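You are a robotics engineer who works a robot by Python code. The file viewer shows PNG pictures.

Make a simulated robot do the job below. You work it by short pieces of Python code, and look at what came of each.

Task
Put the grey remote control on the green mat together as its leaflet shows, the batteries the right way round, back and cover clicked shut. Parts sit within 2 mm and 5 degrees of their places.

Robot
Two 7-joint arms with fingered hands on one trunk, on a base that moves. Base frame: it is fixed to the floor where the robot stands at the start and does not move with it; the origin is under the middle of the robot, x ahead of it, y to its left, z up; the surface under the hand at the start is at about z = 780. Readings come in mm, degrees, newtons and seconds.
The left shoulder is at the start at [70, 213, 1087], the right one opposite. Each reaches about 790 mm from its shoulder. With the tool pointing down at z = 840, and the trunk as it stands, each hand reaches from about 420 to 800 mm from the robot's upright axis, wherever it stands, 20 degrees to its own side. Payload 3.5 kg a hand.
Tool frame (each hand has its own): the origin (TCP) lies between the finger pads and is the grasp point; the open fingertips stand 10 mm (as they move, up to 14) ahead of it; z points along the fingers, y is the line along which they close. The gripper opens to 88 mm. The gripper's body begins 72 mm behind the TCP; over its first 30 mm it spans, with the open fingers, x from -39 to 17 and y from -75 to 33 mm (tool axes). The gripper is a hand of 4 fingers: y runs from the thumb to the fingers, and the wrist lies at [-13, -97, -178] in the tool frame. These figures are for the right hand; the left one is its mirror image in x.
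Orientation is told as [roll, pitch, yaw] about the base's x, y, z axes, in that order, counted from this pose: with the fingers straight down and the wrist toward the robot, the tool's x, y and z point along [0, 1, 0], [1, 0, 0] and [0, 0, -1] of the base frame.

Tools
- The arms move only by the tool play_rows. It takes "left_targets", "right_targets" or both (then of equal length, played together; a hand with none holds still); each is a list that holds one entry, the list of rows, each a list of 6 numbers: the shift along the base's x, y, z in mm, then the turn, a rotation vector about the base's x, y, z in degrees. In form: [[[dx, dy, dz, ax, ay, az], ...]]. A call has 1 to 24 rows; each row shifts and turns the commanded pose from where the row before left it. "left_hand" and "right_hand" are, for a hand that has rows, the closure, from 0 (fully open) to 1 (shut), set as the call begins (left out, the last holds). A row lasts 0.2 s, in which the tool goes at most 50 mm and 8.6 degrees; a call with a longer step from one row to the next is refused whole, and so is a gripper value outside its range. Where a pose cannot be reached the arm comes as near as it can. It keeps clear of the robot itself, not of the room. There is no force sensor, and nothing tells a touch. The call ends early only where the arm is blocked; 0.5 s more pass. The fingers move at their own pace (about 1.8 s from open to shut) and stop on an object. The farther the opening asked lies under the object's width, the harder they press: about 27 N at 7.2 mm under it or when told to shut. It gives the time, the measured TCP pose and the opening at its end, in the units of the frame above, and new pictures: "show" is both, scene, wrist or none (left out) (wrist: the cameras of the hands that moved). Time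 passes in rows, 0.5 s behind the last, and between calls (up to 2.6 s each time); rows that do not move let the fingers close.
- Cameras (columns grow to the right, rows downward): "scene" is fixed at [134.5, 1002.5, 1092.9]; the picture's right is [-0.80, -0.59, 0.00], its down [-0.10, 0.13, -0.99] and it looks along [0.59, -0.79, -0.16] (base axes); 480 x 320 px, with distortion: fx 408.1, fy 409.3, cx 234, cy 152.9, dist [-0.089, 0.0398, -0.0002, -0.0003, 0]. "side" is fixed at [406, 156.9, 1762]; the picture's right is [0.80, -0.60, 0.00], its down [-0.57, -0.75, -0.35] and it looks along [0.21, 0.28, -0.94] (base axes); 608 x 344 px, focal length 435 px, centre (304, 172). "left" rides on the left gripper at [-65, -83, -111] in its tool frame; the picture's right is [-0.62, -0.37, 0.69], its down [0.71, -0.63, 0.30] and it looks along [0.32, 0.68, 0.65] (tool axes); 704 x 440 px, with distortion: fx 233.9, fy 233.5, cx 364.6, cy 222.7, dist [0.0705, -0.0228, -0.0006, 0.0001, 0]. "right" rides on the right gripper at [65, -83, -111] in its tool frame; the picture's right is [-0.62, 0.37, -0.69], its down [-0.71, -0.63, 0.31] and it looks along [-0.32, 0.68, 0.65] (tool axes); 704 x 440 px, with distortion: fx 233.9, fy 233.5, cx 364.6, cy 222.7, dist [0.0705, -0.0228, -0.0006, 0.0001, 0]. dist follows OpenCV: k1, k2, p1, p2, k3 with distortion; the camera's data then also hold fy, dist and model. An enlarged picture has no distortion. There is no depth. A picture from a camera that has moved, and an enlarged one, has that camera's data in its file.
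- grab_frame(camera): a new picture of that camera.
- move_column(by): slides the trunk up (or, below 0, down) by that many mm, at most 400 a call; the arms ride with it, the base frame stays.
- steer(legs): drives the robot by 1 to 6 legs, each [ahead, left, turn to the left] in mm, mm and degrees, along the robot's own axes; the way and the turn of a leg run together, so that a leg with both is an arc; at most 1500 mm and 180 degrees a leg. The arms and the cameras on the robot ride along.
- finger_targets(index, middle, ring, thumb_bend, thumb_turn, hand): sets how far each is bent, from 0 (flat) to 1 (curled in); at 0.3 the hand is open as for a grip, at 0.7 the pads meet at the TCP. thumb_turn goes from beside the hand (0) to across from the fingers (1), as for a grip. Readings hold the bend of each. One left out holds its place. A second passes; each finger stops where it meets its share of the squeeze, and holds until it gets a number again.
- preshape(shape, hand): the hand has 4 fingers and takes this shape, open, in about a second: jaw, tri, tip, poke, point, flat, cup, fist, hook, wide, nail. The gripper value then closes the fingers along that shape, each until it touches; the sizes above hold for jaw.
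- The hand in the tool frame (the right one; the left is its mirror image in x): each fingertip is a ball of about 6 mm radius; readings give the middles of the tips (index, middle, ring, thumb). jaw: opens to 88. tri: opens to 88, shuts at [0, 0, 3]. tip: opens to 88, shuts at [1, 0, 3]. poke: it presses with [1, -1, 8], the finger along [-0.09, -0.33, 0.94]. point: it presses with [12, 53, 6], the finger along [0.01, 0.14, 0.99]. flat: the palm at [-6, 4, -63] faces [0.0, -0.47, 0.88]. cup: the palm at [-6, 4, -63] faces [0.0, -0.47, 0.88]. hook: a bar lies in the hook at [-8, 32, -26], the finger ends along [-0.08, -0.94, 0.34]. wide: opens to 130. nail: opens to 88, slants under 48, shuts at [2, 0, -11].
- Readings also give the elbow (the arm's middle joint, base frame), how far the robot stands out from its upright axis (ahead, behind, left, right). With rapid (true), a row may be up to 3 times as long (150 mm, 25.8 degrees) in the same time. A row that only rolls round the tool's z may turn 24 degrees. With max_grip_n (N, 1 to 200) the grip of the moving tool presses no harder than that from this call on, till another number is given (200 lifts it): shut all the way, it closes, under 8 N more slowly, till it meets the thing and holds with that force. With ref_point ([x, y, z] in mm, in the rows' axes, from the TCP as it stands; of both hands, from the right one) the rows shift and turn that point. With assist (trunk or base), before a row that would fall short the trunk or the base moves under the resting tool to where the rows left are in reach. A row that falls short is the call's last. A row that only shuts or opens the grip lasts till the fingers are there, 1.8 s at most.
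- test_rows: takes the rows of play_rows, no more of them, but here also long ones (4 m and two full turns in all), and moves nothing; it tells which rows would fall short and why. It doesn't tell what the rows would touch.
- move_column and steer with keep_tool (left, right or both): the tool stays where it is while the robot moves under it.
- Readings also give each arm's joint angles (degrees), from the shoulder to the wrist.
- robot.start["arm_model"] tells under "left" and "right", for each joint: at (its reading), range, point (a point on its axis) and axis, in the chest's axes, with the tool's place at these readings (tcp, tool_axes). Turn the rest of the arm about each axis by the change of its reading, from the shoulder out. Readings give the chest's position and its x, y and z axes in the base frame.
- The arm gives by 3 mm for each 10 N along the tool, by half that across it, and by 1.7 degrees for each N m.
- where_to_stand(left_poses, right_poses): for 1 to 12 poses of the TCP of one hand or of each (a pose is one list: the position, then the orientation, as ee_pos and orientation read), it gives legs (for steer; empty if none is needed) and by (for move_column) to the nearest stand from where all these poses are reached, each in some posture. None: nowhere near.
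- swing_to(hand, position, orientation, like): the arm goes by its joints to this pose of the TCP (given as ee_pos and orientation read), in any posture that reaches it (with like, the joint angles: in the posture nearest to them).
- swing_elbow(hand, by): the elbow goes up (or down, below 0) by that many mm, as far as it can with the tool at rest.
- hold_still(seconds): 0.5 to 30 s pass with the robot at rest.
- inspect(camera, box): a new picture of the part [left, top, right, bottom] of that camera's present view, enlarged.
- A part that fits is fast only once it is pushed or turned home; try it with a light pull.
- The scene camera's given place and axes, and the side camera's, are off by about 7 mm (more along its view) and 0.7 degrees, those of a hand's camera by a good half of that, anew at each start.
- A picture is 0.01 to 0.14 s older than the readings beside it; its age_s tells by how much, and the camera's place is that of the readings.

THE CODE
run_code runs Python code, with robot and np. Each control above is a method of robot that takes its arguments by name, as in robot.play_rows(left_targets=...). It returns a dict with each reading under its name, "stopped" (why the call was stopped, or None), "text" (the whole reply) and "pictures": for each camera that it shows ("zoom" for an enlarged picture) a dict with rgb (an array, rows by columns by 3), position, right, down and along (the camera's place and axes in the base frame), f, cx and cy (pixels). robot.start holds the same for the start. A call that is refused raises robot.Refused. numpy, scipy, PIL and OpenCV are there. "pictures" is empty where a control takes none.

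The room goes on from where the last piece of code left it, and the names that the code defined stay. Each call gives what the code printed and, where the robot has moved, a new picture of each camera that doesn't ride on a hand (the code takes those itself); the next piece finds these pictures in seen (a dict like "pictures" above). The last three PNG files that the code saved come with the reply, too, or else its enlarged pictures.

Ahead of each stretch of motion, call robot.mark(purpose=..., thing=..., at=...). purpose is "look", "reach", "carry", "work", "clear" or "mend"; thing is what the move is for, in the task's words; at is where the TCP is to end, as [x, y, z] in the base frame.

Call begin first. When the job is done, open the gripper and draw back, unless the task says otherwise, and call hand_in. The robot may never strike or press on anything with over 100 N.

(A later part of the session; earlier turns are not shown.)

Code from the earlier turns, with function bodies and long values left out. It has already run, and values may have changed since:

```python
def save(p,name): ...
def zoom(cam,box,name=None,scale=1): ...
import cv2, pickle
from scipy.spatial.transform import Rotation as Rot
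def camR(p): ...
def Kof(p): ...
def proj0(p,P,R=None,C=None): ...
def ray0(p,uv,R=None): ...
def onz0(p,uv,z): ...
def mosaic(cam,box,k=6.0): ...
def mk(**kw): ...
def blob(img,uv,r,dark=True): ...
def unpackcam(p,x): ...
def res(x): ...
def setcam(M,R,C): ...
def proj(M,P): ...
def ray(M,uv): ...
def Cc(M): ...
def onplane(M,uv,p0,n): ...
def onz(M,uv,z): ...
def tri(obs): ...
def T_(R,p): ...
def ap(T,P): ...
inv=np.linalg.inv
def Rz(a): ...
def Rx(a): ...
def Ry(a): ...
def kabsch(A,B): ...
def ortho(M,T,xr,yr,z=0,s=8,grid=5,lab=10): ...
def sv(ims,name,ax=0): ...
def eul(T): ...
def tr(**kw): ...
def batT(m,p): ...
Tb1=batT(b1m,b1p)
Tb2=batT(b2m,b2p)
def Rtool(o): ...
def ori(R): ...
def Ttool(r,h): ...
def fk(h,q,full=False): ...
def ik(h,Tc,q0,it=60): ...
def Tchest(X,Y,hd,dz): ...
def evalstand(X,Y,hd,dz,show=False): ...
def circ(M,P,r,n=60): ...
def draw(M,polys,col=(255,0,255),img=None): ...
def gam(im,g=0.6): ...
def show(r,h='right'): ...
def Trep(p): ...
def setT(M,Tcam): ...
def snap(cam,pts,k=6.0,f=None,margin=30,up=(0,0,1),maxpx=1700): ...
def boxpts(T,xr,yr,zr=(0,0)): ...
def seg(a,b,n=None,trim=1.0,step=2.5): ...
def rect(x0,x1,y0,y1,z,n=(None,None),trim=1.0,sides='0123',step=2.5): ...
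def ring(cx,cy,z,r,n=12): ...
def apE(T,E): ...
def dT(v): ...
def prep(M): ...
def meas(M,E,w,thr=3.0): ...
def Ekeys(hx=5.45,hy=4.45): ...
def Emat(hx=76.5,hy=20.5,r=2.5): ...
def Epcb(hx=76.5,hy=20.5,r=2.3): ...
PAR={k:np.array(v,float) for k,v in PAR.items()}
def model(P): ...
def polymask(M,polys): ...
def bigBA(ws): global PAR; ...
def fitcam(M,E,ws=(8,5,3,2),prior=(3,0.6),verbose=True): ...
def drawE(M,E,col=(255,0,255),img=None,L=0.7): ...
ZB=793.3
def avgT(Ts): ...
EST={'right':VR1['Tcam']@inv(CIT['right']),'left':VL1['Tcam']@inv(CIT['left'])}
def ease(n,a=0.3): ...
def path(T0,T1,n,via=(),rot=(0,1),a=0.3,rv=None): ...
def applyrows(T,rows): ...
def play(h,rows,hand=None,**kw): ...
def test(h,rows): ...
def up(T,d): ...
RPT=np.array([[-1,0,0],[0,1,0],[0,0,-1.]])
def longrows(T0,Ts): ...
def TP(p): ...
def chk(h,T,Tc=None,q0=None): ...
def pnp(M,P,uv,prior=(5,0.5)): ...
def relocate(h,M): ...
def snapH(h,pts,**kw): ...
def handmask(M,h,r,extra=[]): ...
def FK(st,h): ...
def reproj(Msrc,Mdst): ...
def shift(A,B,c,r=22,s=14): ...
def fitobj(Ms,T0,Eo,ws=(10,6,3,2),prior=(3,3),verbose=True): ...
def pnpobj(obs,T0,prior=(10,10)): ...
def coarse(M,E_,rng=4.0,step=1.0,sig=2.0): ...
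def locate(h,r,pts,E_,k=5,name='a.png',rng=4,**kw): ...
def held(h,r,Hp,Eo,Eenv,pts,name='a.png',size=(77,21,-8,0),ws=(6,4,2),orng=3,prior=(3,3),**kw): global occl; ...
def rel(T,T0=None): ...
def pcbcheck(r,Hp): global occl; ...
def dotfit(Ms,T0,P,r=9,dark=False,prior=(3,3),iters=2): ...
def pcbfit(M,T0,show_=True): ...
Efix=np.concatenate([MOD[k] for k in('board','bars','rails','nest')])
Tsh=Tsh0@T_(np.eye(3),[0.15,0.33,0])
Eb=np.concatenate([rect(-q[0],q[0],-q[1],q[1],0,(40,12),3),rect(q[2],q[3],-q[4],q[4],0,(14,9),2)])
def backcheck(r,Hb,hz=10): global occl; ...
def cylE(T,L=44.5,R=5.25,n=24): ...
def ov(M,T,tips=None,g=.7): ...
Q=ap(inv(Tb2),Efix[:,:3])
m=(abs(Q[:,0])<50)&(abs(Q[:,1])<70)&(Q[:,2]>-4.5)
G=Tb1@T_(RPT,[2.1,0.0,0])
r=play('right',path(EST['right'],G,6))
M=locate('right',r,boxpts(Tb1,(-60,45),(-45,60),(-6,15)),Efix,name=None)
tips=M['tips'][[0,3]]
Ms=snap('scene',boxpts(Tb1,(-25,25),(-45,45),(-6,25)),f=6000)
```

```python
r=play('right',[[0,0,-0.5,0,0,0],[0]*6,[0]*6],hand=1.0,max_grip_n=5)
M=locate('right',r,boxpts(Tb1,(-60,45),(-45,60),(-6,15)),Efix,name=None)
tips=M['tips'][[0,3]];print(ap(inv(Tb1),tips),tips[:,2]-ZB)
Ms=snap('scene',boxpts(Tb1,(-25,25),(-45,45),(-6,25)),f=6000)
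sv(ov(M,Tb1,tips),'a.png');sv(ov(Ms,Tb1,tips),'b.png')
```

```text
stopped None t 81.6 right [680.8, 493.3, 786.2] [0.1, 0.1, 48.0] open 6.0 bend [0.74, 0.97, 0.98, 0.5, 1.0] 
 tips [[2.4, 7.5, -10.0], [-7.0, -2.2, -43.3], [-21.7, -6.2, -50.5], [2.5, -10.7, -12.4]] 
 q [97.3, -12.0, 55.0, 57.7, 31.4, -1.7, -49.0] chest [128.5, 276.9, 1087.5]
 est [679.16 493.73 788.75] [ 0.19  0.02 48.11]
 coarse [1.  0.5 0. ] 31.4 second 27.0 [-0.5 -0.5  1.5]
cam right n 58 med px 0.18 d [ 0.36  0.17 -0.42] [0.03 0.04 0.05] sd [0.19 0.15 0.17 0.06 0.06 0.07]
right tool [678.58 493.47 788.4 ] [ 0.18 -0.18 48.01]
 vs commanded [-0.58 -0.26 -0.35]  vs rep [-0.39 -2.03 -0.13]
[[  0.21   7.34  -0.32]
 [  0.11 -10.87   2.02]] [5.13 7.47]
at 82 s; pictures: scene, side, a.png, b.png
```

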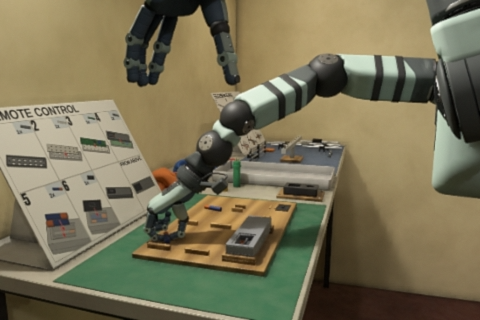

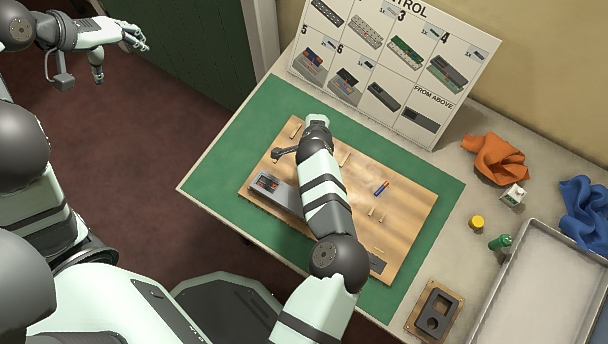

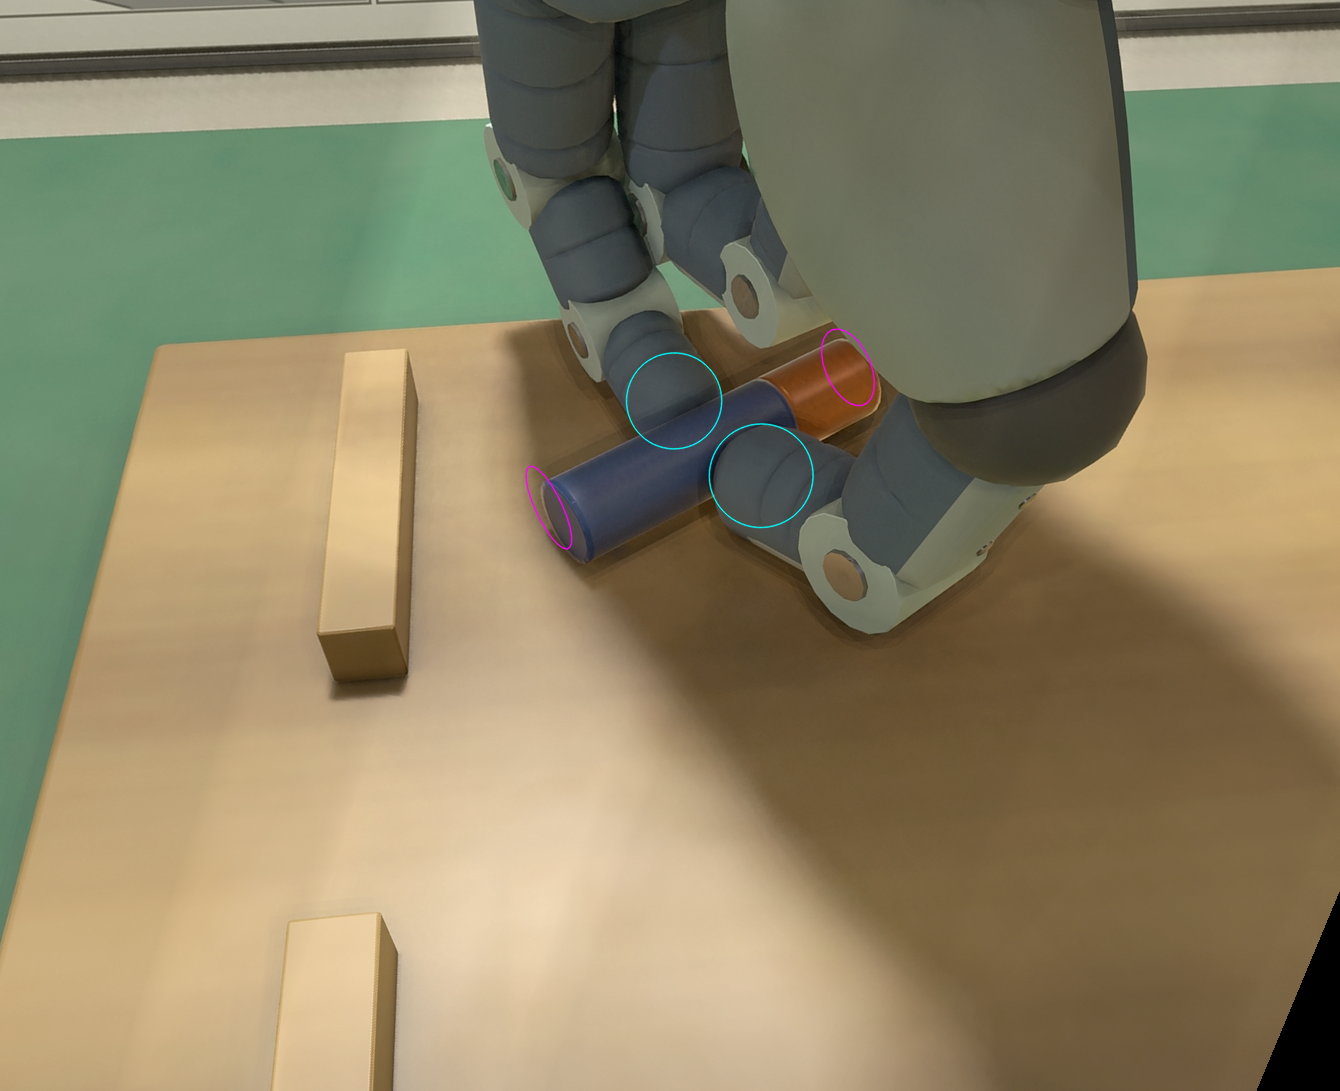

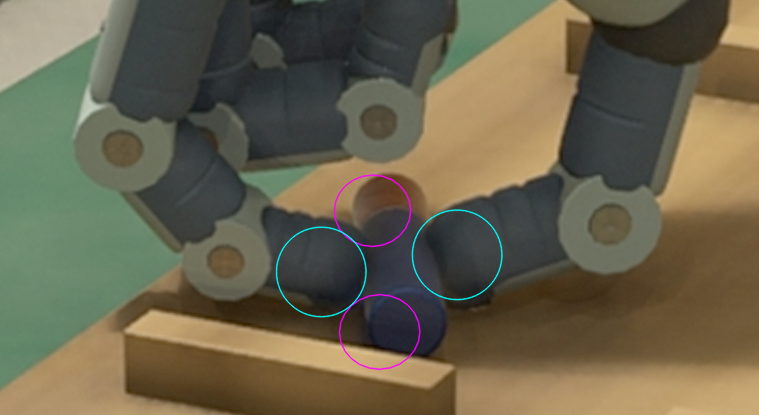

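```python
def cylfitE(L=44.0,R=5.25):
    pass
G=Tsh@T_(RPT,[-46.9+2.3,7.1,20.77+15-11+7])
robot.mark(purpose='carry',thing='first battery',at=G[:3,3].round(1).tolist())
r=play('right',[[0,0,4,0,0,0],[0,0,8,0,0,0],[0,0,8,0,0,0],[0,0,8,0,0,0]])
Tq=up(Tb1,28)
M=snapH('right',boxpts(Tq,(-40,40),(-30,30),(-10,15)),k=6)
Ms=snap('scene',boxpts(Tq,(-25,25),(-45,45),(-30,25)),f=6000)
sv(gam(M['rgb'],.7),'a.png');sv(gam(Ms['rgb'],.7),'b.png')
```

```text
stopped None t 83.1 right [680.1, 493.9, 814.6] [0.1, 0.1, 48.0] open 6.0 bend [0.74, 1.0, 1.0, 0.5, 1.0] 
 tips [[2.4, 7.5, -10.0], [-6.4, -1.6, -47.9], [-20.7, -3.6, -54.5], [2.5, -10.7, -12.4]] 
 q [100.5, -10.7, 58.2, 59.8, 34.5, -2.5, -49.1] chest [128.6, 277.0, 1086.5]
 est [678.58 493.47 816.4 ] [ 0.18 -0.18 48.01]
at 83 s; pictures: scene, side, a.png, b.png
```

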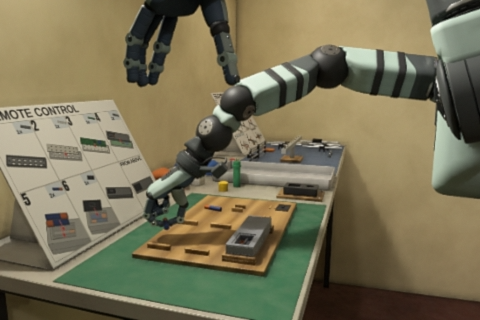

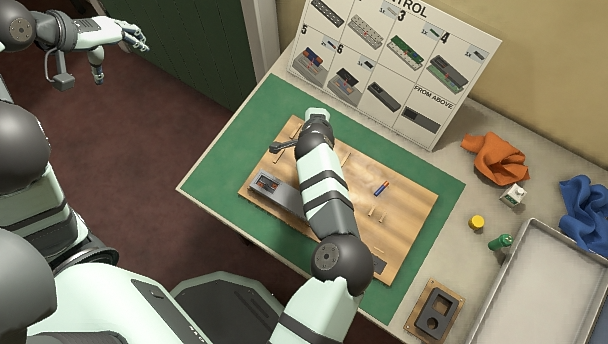

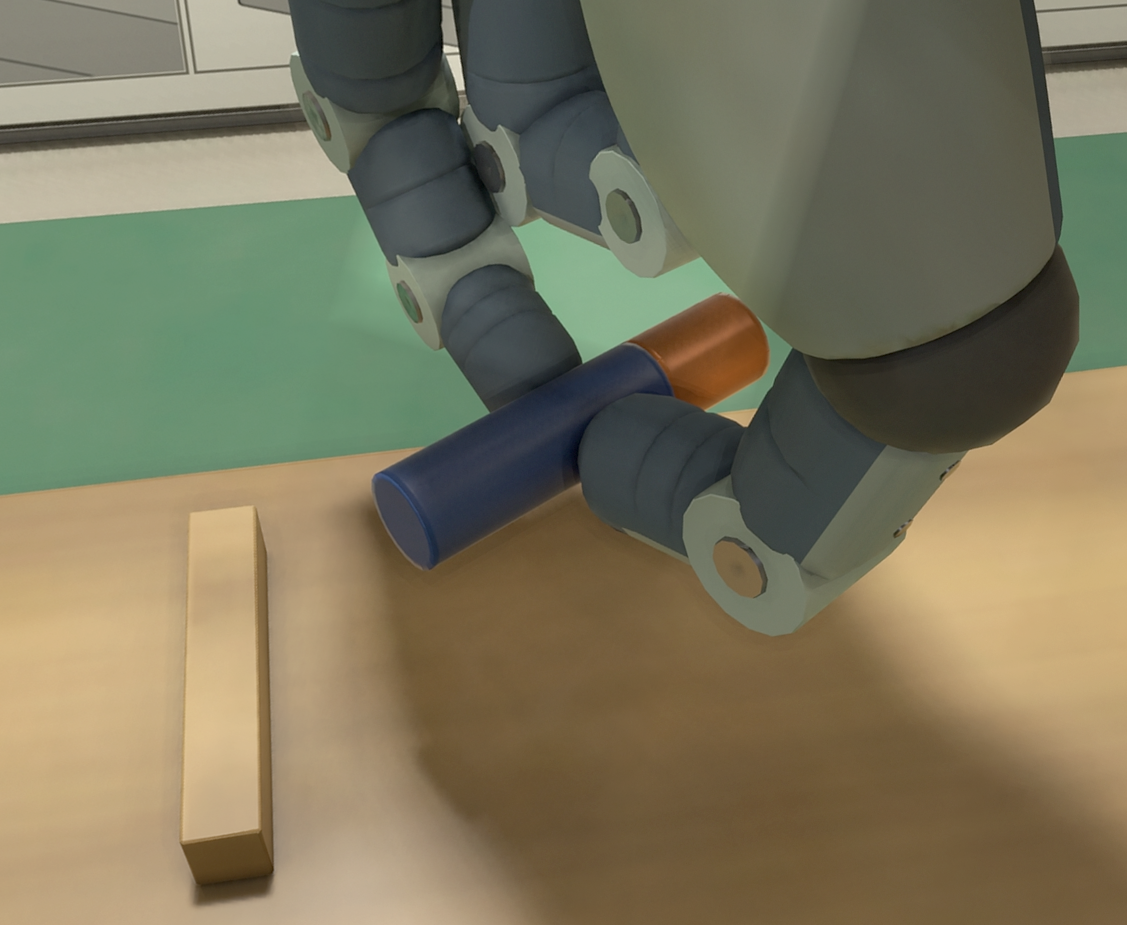

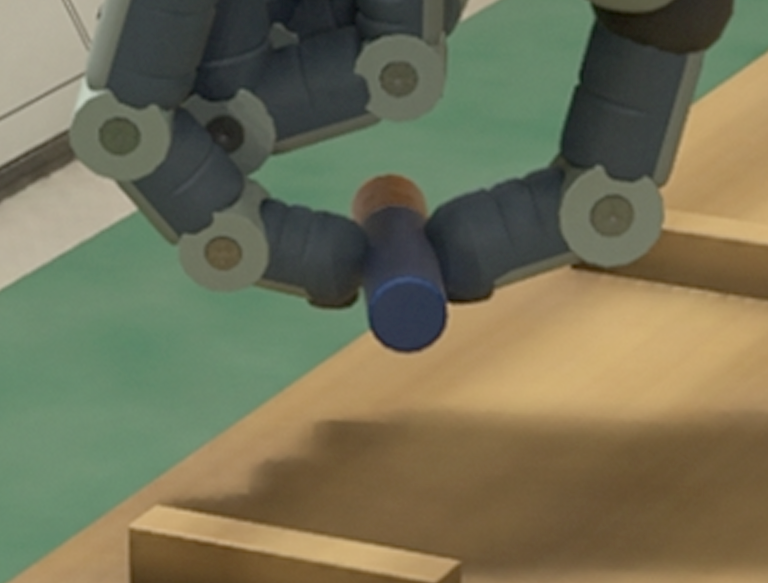

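```python
from scipy.optimize import least_squares
from scipy.ndimage import map_coordinates
def cylsil(M,T,L,R,xgap=(-7,7)):
    c=ap(inv(T),M['Tcam'][:3,3][None])[0]; d=np.hypot(c[1],c[2]); a0=np.arctan2(c[2],c[1]); b=np.arccos(R/d)
    S=[]
    for s in(-1,1):
        for x in np.arange(-L/2+1.5,L/2-1.4,1.0):
            if xgap and xgap[0]<x<xgap[1]: continue
            S.append(('s',s,x/L))
    for e in(-1,1):
        vis=(c[0]*e>L/2)
        for a in np.linspace(-np.pi,np.pi,36,endpoint=False):
            front=abs(a)<b
            if abs(abs(a)-b)<.25: continue
            if vis and not front: S.append(('e',e,a))
            if (not vis) and front: S.append(('e',e,a))
    return S
def cylpts(M,T,L,R,S,ch=0.15):
    c=ap(inv(T),M['Tcam'][:3,3][None])[0]; d=np.hypot(c[1],c[2]); a0=np.arctan2(c[2],c[1]); b=np.arccos(R/d)
    P=[];D=[]
    for k,s,v in S:
        if k=='s': a=a0+s*b;P.append([v*L,R*np.cos(a),R*np.sin(a)]);D.append([1,0,0])
        else: a=a0+v;P.append([s*(L/2-ch),(R-ch)*np.cos(a),(R-ch)*np.sin(a)]);D.append([0,-np.sin(a),np.cos(a)])
    P=ap(T,np.array(P));D=np.array(D)@T[:3,:3].T
    u=proj(M,P);t=proj(M,P+.05*D)-u;t/=np.linalg.norm(t,axis=1,keepdims=True)
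    return u,np.c_[-t[:,1],t[:,0]],t
def fitcyl(Ms,T0,L=44.0,R=5.25,ws=(1.6,1.0,.6,.4),prior=(3,6),freeL=False,xgap=(-7,7),pz=None,sel=None):
    T=T0.copy();x=np.zeros(7)
    def mk(x): return T0@T_(Rot.from_rotvec([0,x[3],x[4]],degrees=True).as_matrix(),x[:3]),L+x[5],R+x[6]
    for w in ws:
        T,Lq,Rq=mk(x);obs=[]
        for M in Ms:
            S=cylsil(M,T,Lq,Rq,xgap)
            if sel: S=[s for s in S if sel(M,s)]
            u,n,t=cylpts(M,T,Lq,Rq,S);sc=M['f']/np.linalg.norm(T[:3,3]-M['Tcam'][:3,3])
            if 'Ic' not in M: M['Ic']=cv2.GaussianBlur(gam(M['rgb'],.6).astype(np.float32),(0,0),max(.8,sc*.12))
            ks=np.arange(-w*sc-1,w*sc+1.01,.5);pr=0
            for o in(-.3,0,.3):
                q=u[:,None]+ks[None,:,None]*n[:,None]+o*sc*t[:,None]-.5
                pr=pr+np.stack([map_coordinates(M['Ic'][...,c],[q[...,1],q[...,0]],order=1,mode='nearest') for c in range(3)],-1)/3
            g=np.linalg.norm(np.gradient(pr,axis=1),axis=-1)*2;j=g.argmax(1);ok=(j>0)&(j<len(ks)-1)&(g.max(1)*sc>12)
            jj=np.clip(j,1,len(ks)-2);i=np.arange(len(j));a,b,c=g[i,jj-1],g[i,jj],g[i,jj+1];off=ks[jj]+.5*.5*(a-c)/np.minimum(a-2*b+c,-1e-6)
            e=u+off[:,None]*n;obs.append((M,[s for s,k in zip(S,ok) if k],e[ok],n[ok],sc));M['cyl_e']=e[ok]
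        def res(x):
            T,Lq,Rq=mk(x);o=[]
            for M,S,e,n,sc in obs:
                if len(S): o.append(((cylpts(M,T,Lq,Rq,S)[0]-e)*n).sum(1)/sc/.12)
            pp=np.r_[np.array(prior[0])*np.ones(3)]
            return np.r_[np.concatenate(o),x[:3]/pp,x[3:5]/prior[1],x[5]/(1 if freeL else .01),x[6]/(.3 if freeL else .01)]
        s=least_squares(res,x,loss='cauchy');x=s.x
    T,Lq,Rq=mk(x);sd=np.sqrt(np.diag(np.linalg.pinv(s.jac.T@s.jac)))
    print('cyl n',[len(o[1]) for o in obs],'med mm',np.median(abs(s.fun[:-7]))*.12,'x',x.round(2),'sd',sd.round(2),'L,R',round(Lq,2),round(Rq,2))
    return T
def ovc(M,T,tips=None,g=.7,L=44.0):
    im=gam(M['rgb'],g).copy()
    S=cylsil(M,T,L,5.25,None);u=cylpts(M,T,L,5.25,S)[0]
    for p in u: cv2.circle(im,(int((p[0]-.5)*16),int((p[1]-.5)*16)),24,(255,0,255),-1,cv2.LINE_AA,4)
    for p in M.get('cyl_e',[]): cv2.circle(im,(int((p[0]-.5)*16),int((p[1]-.5)*16)),16,(255,255,0),-1,cv2.LINE_AA,4)
    if tips is not None: im=draw(M,[circ(M,t,6) for t in tips],(0,255,255),img=im)
    return im
Hc=T_(RPT.T,[2.4,-1.6,-10.5])
occl=boxpts(Hc,(-24,24),(-8,8),(-7,7))
M=locate('right',r,boxpts(Tb1,(-65,45),(-55,60),(-6,40)),Efix,name=None,k=6);occl=None
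Ms=snap('scene',boxpts(Tq,(-25,25),(-35,35),(-15,20)),f=7000)
Tc=fitcyl([M,Ms],EST['right']@Hc,freeL=True)
Hc1=inv(EST['right'])@Tc;print(Hc1[:3,3],Hc1[:3,0],Tc[:3,0])
sv(ovc(M,Tc,M['tips'][[0,3]]),'a.png');sv(ovc(Ms,Tc,M['tips'][[0,3]]),'b.png')
```

```text
coarse [ 0.  -0.5 -1.5] 47.4 second 35.0 [ 3.   0.5 -1.5]
cam right n 80 med px 0.26 d [-0.23  0.18 -0.14] [-0.05  0.03 -0.04] sd [0.17 0.07 0.06 0.02 0.06 0.02]
right tool [678.43 494.02 817.81] [ 0.16 -0.13 48.03]
 vs commanded [-0.15  0.55  1.41]  vs rep [-0.9  -0.32  3.03]
cyl n [81, 67] med mm 0.04467722790043413 x [-0.63 -0.9  -0.19  0.58  2.04 -0.28 -0.11] sd [0.05 0.03 0.03 0.12 0.09 0.1  0.02] L,R 43.72 5.14
[  3.03  -2.5  -10.31] [-1.    0.04  0.01] [ 0.77 -0.64 -0.01]
at 83 s; pictures: a.png, b.png
```

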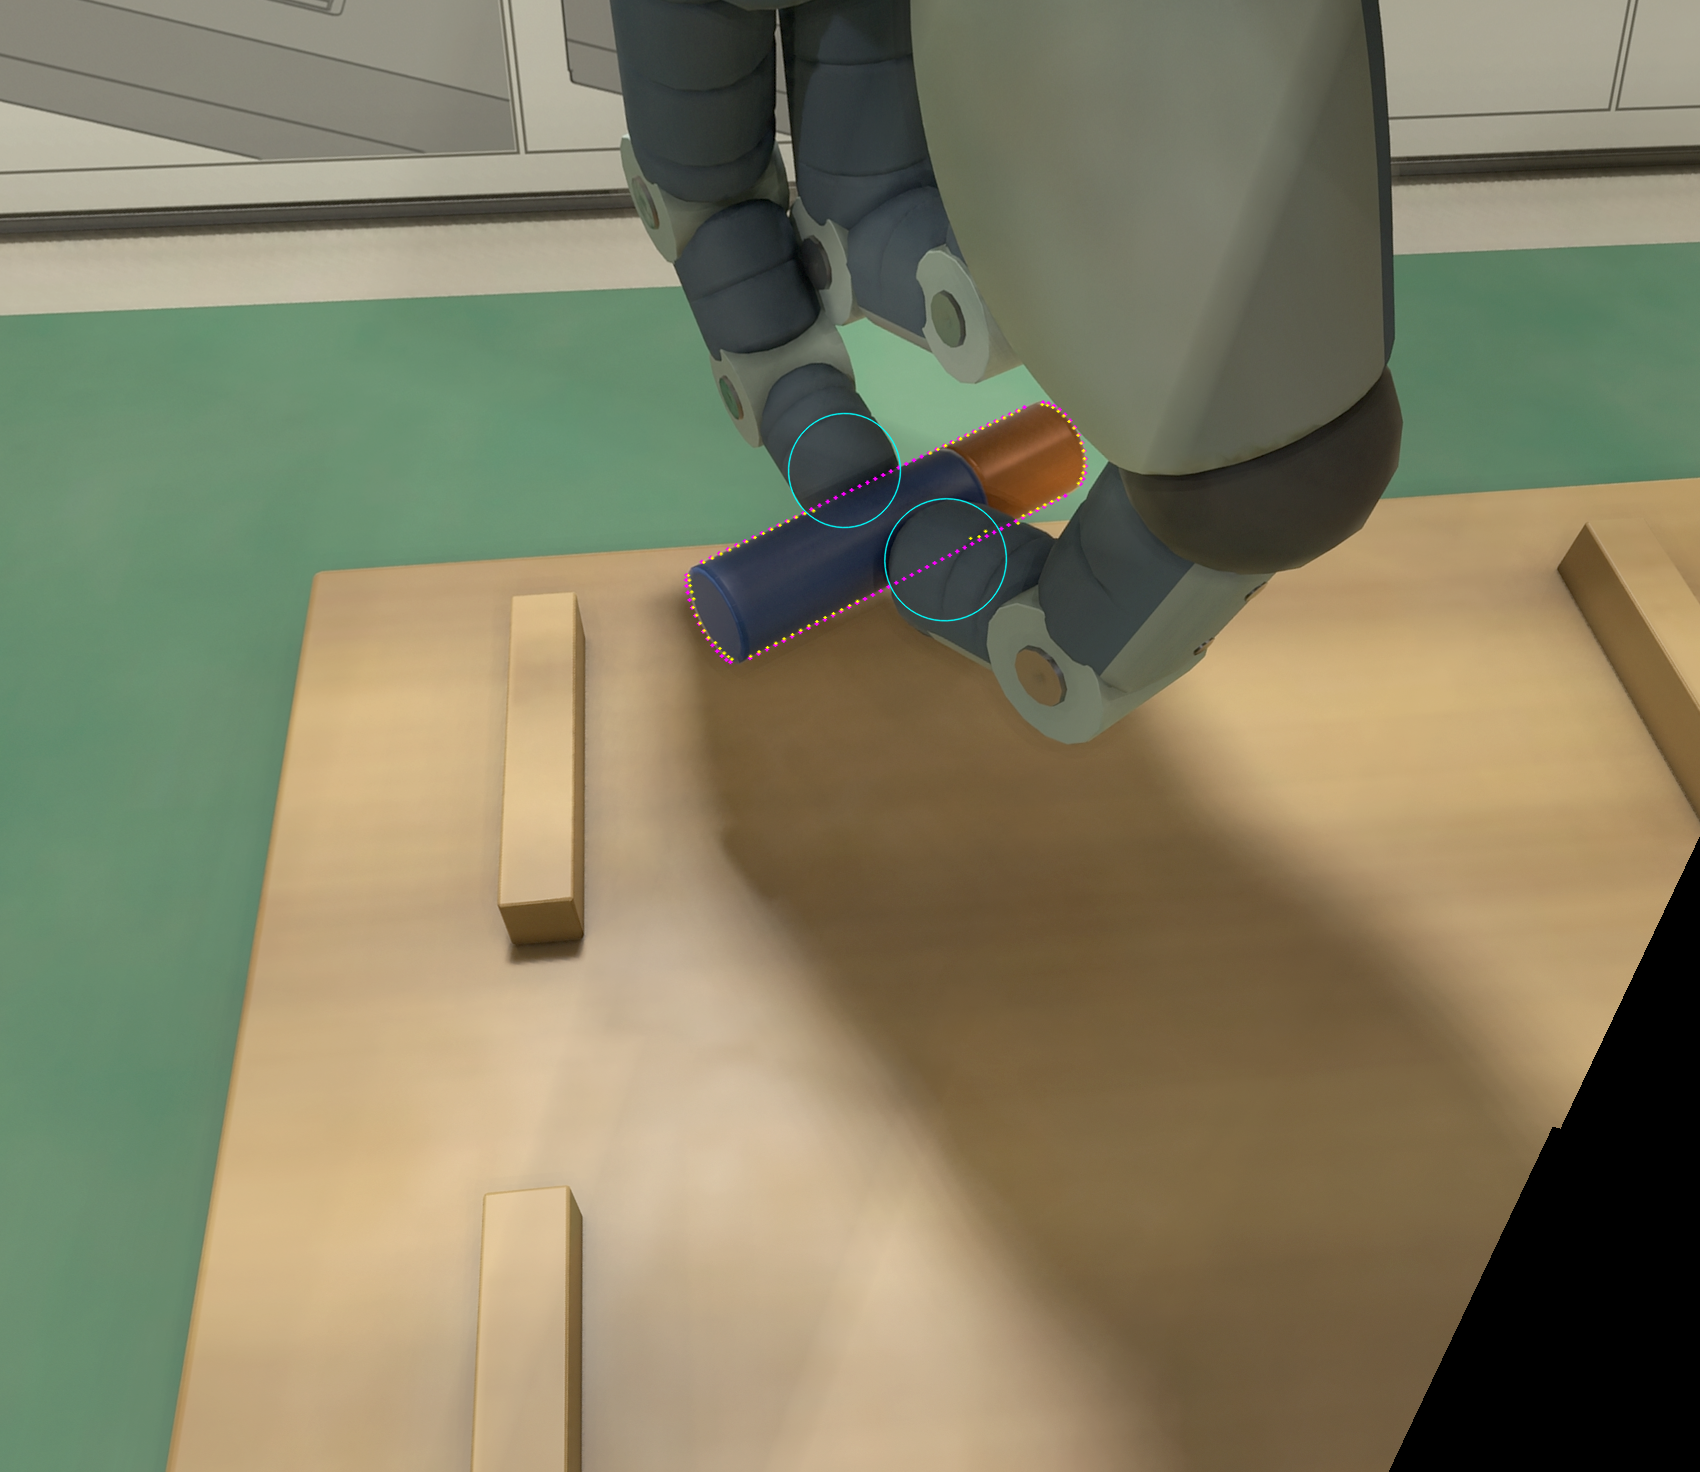

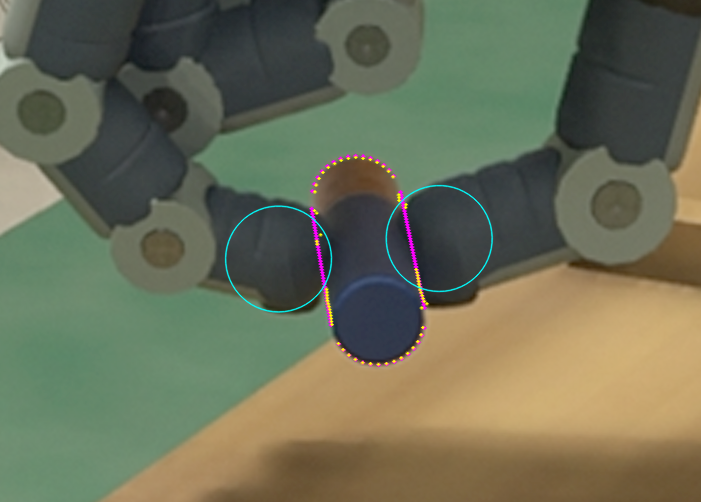

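```python
Tk0=Tsh@T_(np.eye(3),[0,0,20.77])
C=snap('scene',boxpts(Tsh,(-92,92),(-35,35),(-10,35)),f=6500);S=snap('side',boxpts(Tsh,(-92,92),(-35,35),(-10,35)),f=4000)
Tk=fitobj([C,S],Tk0,Eb,(6,4,2),prior=(.5,.3));rel(Tk)
sv(drawE(C,apE(Tk,Eb),(255,255,0),img=gam(C['rgb'],.7)),'a.png')
sv(drawE(S,apE(Tk,Eb),(255,255,0),img=gam(S['rgb'],.7)),'b.png')
o=ortho(S,Tk,(-85,-10),(-28,28),z=-2,s=14);sv(gam(o,.6),'c.png')
```

```text
obj n 257 med 0.17 d [-0.46 -0.63  0.12 -0.05  0.02  0.08] sd [0.03 0.01 0.02 0.04 0.02 0.02]
rel [-0.46 -0.63 20.89] [-0.05  0.02  0.08]
at 83 s; pictures: a.png, b.png, c.png
```

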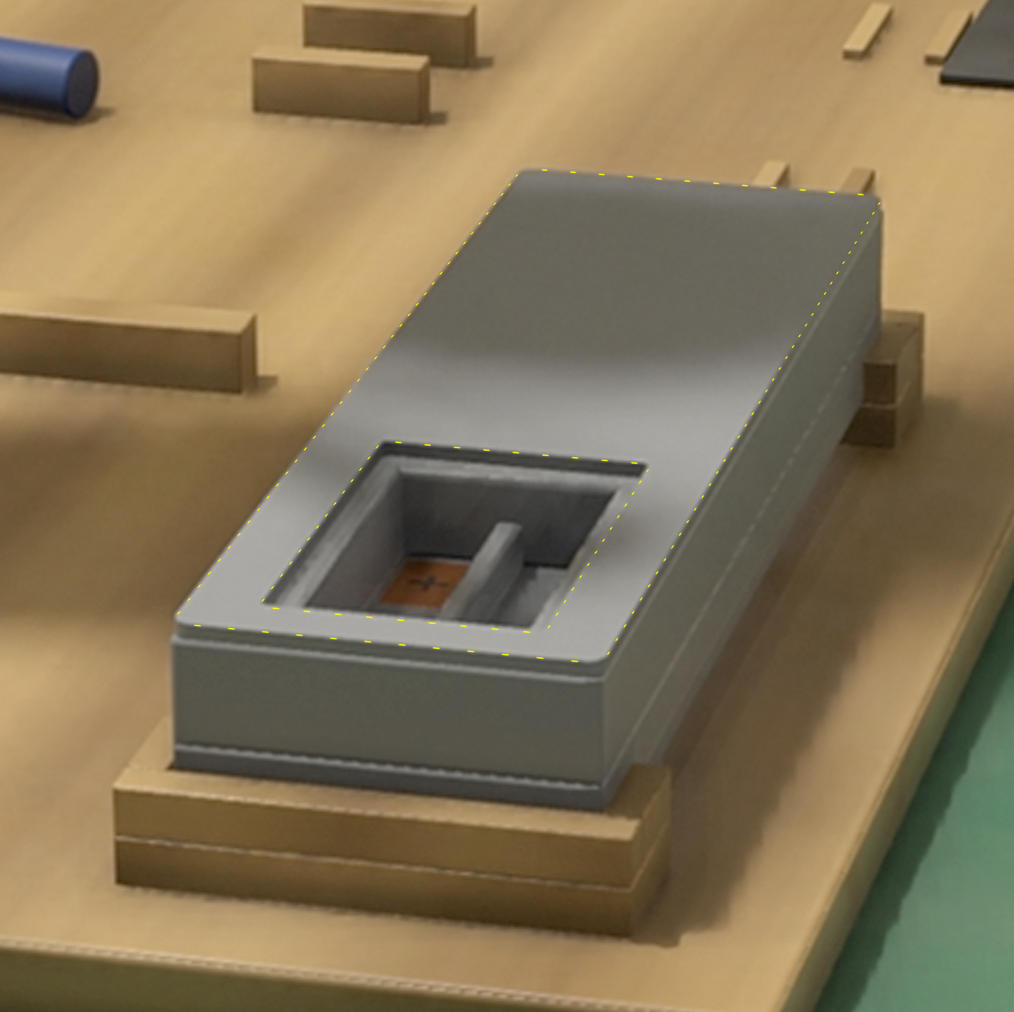

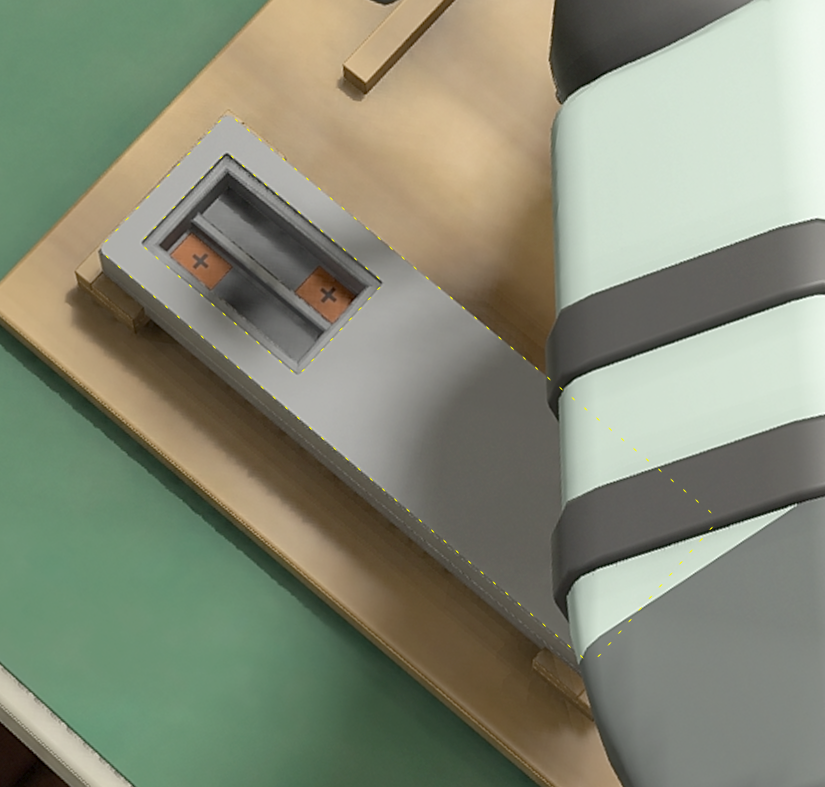

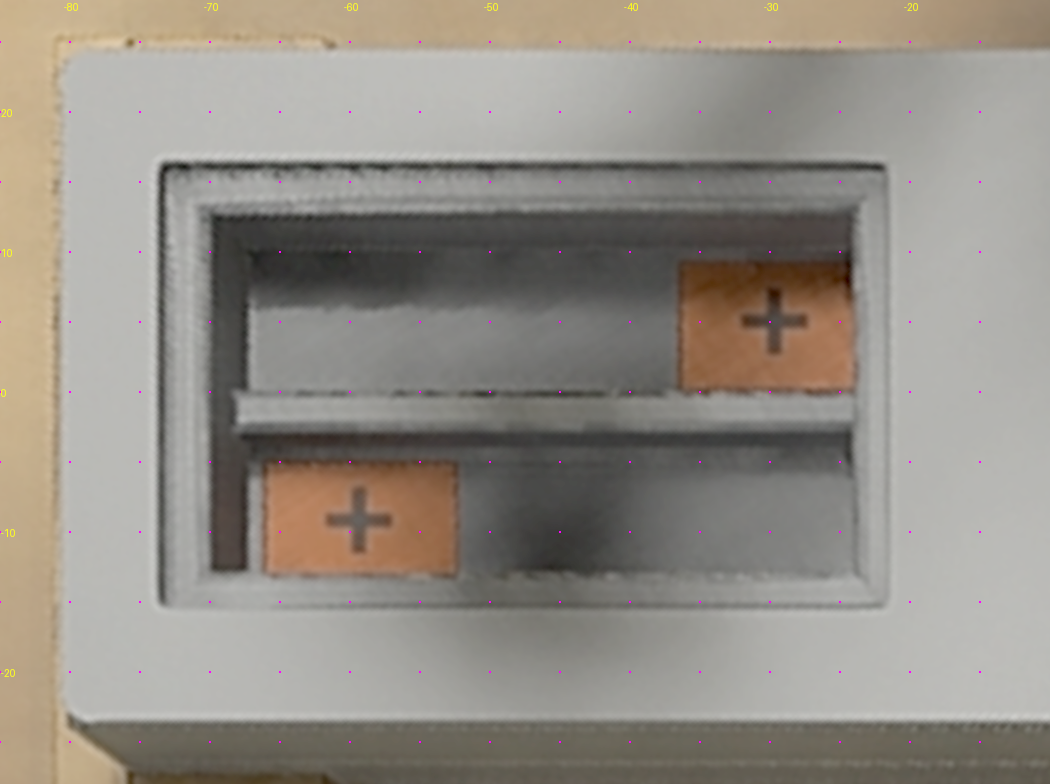

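```python
Bg1=Tk@T_(np.eye(3),[-47.3,7.0,7.0])
G=Bg1@inv(Hc1); print(G[:3,3],ori(G[:3,:3]))
Gh=up(G,9)
T0=EST['right']
rows=path(T0,Gh,11,via=[T0[:3,3]+[-25,-5,26],Gh[:3,3]+[20,5,14]],rot=(0.05,.9))
test('right',rows)
robot.mark(purpose='carry',thing='first battery',at=G[:3,3].round(1).tolist())
r=play('right',rows)
def batcheck(h,r,Hc,Bg,k=6):
    global occl
    occl=boxpts(Hc,(-24,24),(-7,7),(-7,7))
    try: M=locate(h,r,boxpts(Tk,(-92,10),(-30,60),(-22,25)),np.r_[Efix,apE(Tk,Eb)],name=None,k=k,rng=3)
    finally: occl=None
    C=snap('scene',boxpts(Tk,(-82,-15),(-32,45),(-8,35)),f=7000)
    Tc=fitcyl([M,C],EST[h]@Hc,L=43.7,R=5.15,prior=(1,3))
    H=inv(EST[h])@Tc;D=inv(Tk)@Tc;print('in hand',H[:3,3],H[:3,0],'\nin back',D[:3,3],'axis',D[:3,0].round(3).tolist(),'tips',ap(inv(Tk),M['tips'][[0,3]]).round(1).tolist())
    sv(drawE(M,apE(Tk,Eb),(0,255,0),img=ovc(M,Tc,M['tips'][[0,3]],L=43.7)),'a.png');sv(drawE(C,apE(Tk,Eb),(0,255,0),img=ovc(C,Tc,M['tips'][[0,3]],L=43.7)),'b.png')
    return M,Tc,H
M,Tc,Hc1b=batcheck('right',r,Hc1,Bg1)
```

```text
[529.31 455.88 820.61] [-0.56  0.04 18.78]
every row is in reach
right fingertips at the last pose, as now bent (base frame): [[538.0, 462.0, 837.0], [531.0, 450.0, 875.0], [534.0, 436.0, 882.0], [520.0, 455.0, 839.0]]
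stopped None t 85.6 right [532.2, 455.5, 828.0] [-0.8, 0.1, 18.8] open 6.0 bend [0.74, 1.0, 1.0, 0.5, 1.0] 
 tips [[2.4, 7.5, -10.0], [-6.4, -1.6, -47.9], [-20.7, -3.6, -54.5], [2.5, -10.7, -12.4]] 
 q [108.2, -15.4, 70.4, 96.3, 71.7, 21.4, 11.4] chest [128.2, 277.0, 1086.5]
 est [529.31 455.88 829.61] [-0.56  0.04 18.78]
 coarse [-1.5  0.5  0. ] 89.2 second 76.7 [-3.   0.5  1.5]
cam right n 177 med px 0.25 d [0.01 0.37 0.04] [-0.14  0.06 -0.05] sd [0.07 0.07 0.05 0.02 0.02 0.02]
right tool [530.73 455.33 829.7 ] [-0.89  0.09 18.81]
 vs commanded [ 1.42 -0.54  0.09]  vs rep [-0.25 -2.03  1.25]
cyl n [80, 73] med mm 0.04800893602743268 x [-0.09 -0.13 -0.03  0.09 -0.16  0.    0.04] sd [0.05 0.03 0.04 0.1  0.1  0.01 0.02] L,R 43.7 5.19
in hand [  3.12  -2.63 -10.27] [-1.    0.03  0.01] 
in back [-46.44   8.    16.04] axis [1.0, -0.002, 0.004] tips [[-45.4, 18.1, 15.8], [-46.1, -0.1, 18.2]]
at 86 s; pictures: scene, side, a.png, b.png
```

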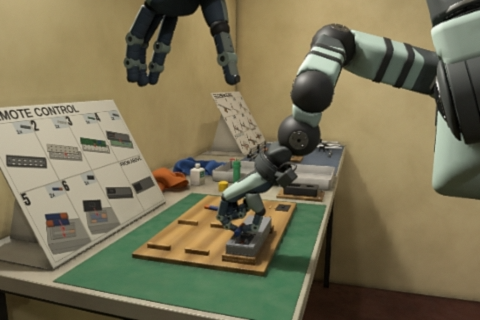

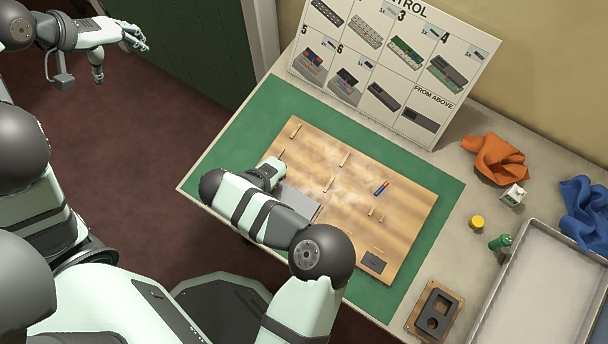

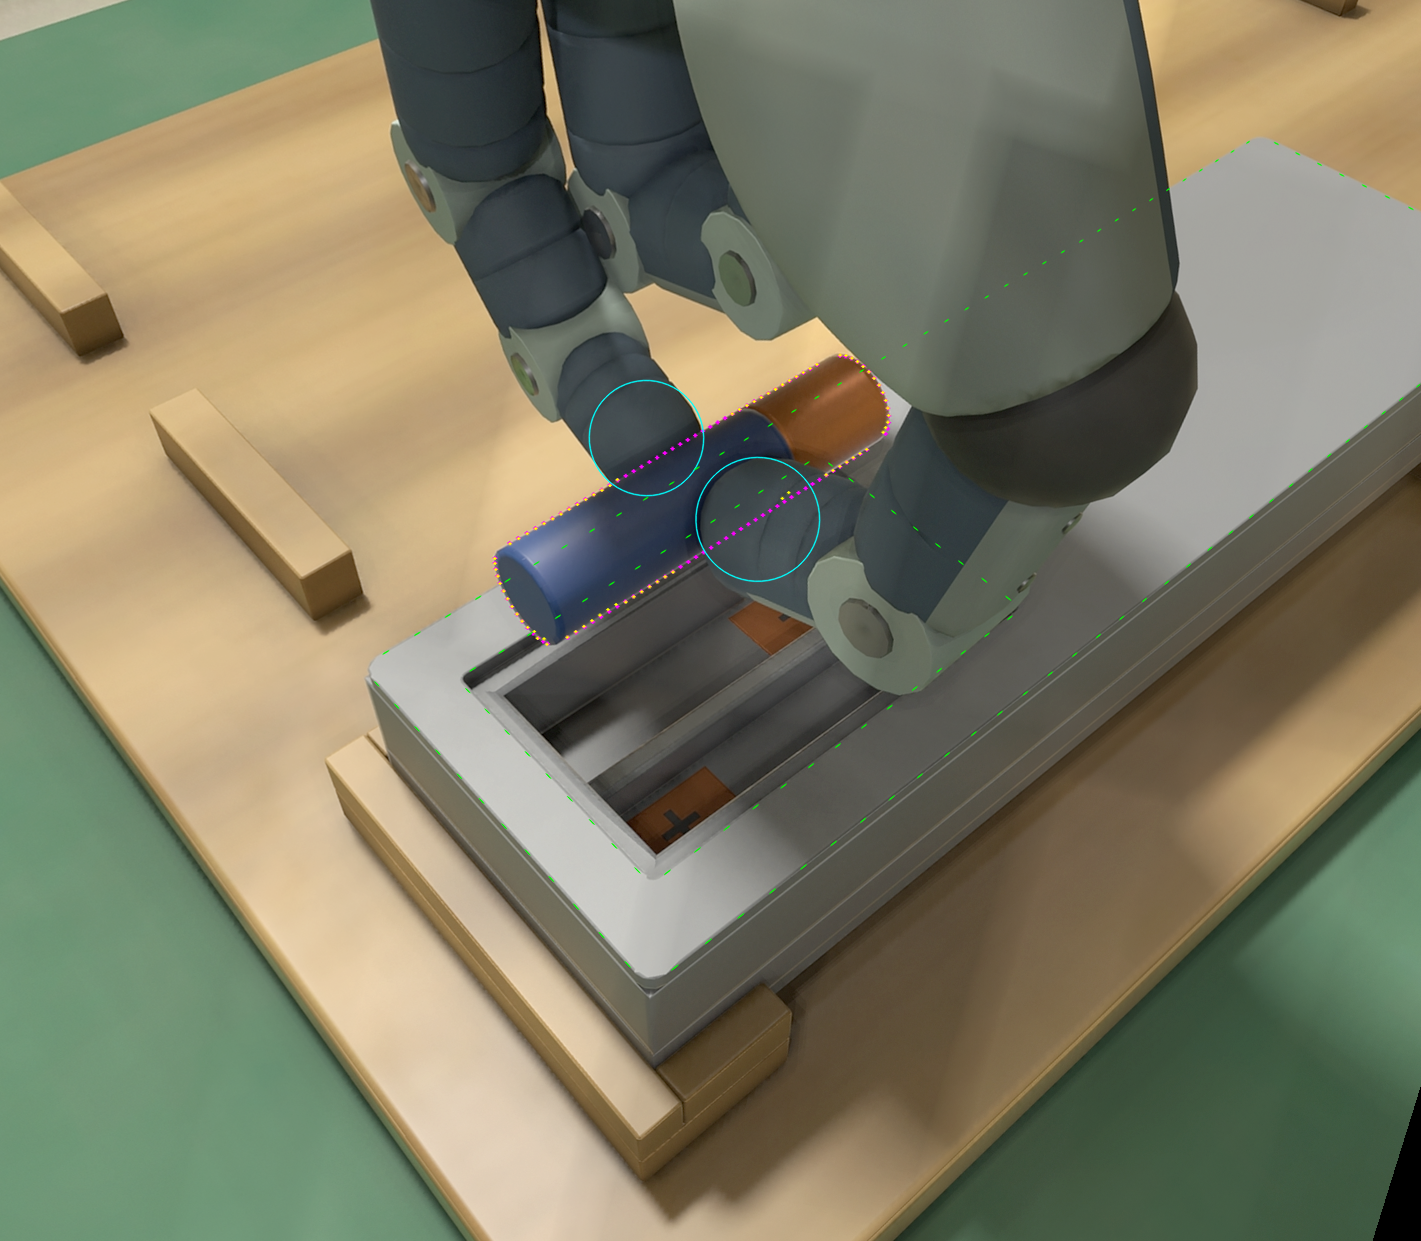

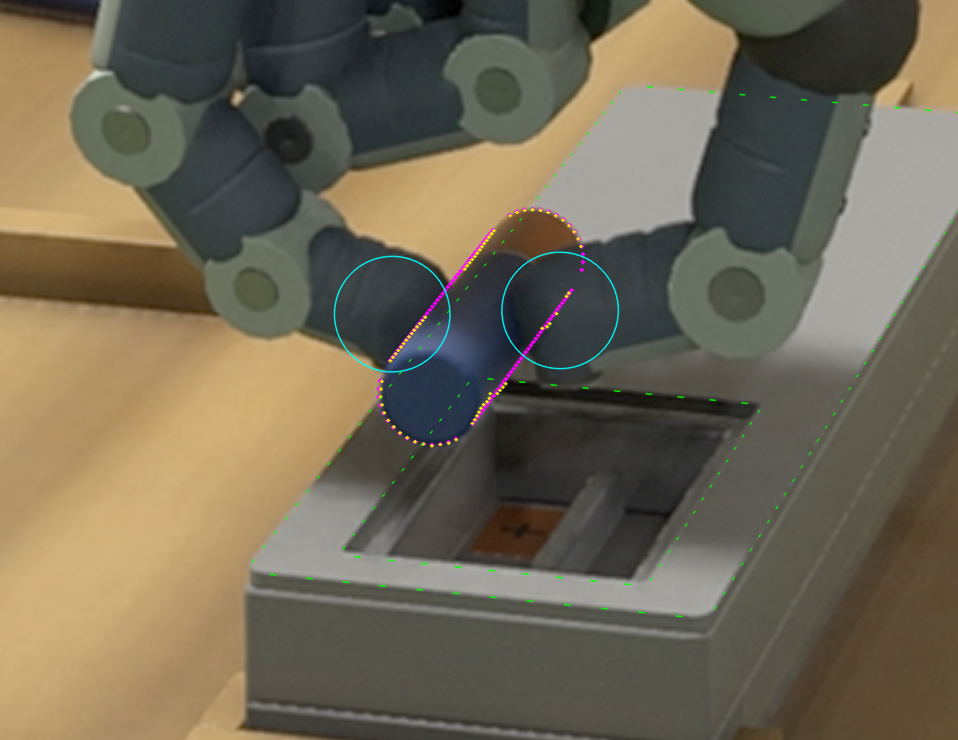

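```python
Bg1=Tk@T_(np.eye(3),[-47.3,6.8,6.7])
d=Bg1[:3,3]-Tc[:3,3];print(d)
G=EST['right'].copy();G[:3,3]+=d
r=play('right',path(EST['right'],G,4))
M,Tc,Hc1b=batcheck('right',r,Hc1b,Bg1)
```

```text
[-1.44  0.38 -9.34]
stopped None t 86.9 right [531.5, 456.7, 817.1] [-0.9, 0.1, 18.8] open 6.0 bend [0.74, 1.0, 1.0, 0.5, 1.0] 
 tips [[2.4, 7.5, -10.0], [-6.4, -1.6, -47.9], [-20.7, -3.6, -54.5], [2.5, -10.7, -12.4]] 
 q [107.1, -16.1, 69.1, 95.7, 71.0, 22.4, 11.6] chest [128.6, 277.6, 1085.7]
 est [529.3  455.71 820.36] [-0.89  0.09 18.81]
 coarse [0. 0. 2.] 86.4 second 69.3 [1. 0. 0.]
cam right n 176 med px 0.28 d [0.05 0.22 0.58] [-0.18 -0.06 -0.05] sd [0.07 0.06 0.06 0.02 0.02 0.02]
right tool [529.02 455.58 818.76] [-0.98  0.11 18.82]
 vs commanded [-0.27 -0.13 -1.6 ]  vs rep [ 0.42 -1.63  0.54]
cyl n [78, 72] med mm 0.0663814571656833 x [-0.14 -0.15  0.21  0.26  0.14 -0.    0.12] sd [0.06 0.04 0.05 0.13 0.09 0.01 0.02] L,R 43.7 5.27
in hand [  3.25  -2.79 -10.48] [-1.    0.04  0.02] 
in back [-47.43   6.35   5.3 ] axis [1.0, 0.0, 0.001] tips [[-46.2, 16.6, 4.8], [-47.0, -1.6, 7.2]]
at 87 s; pictures: scene, side, a.png, b.png
```

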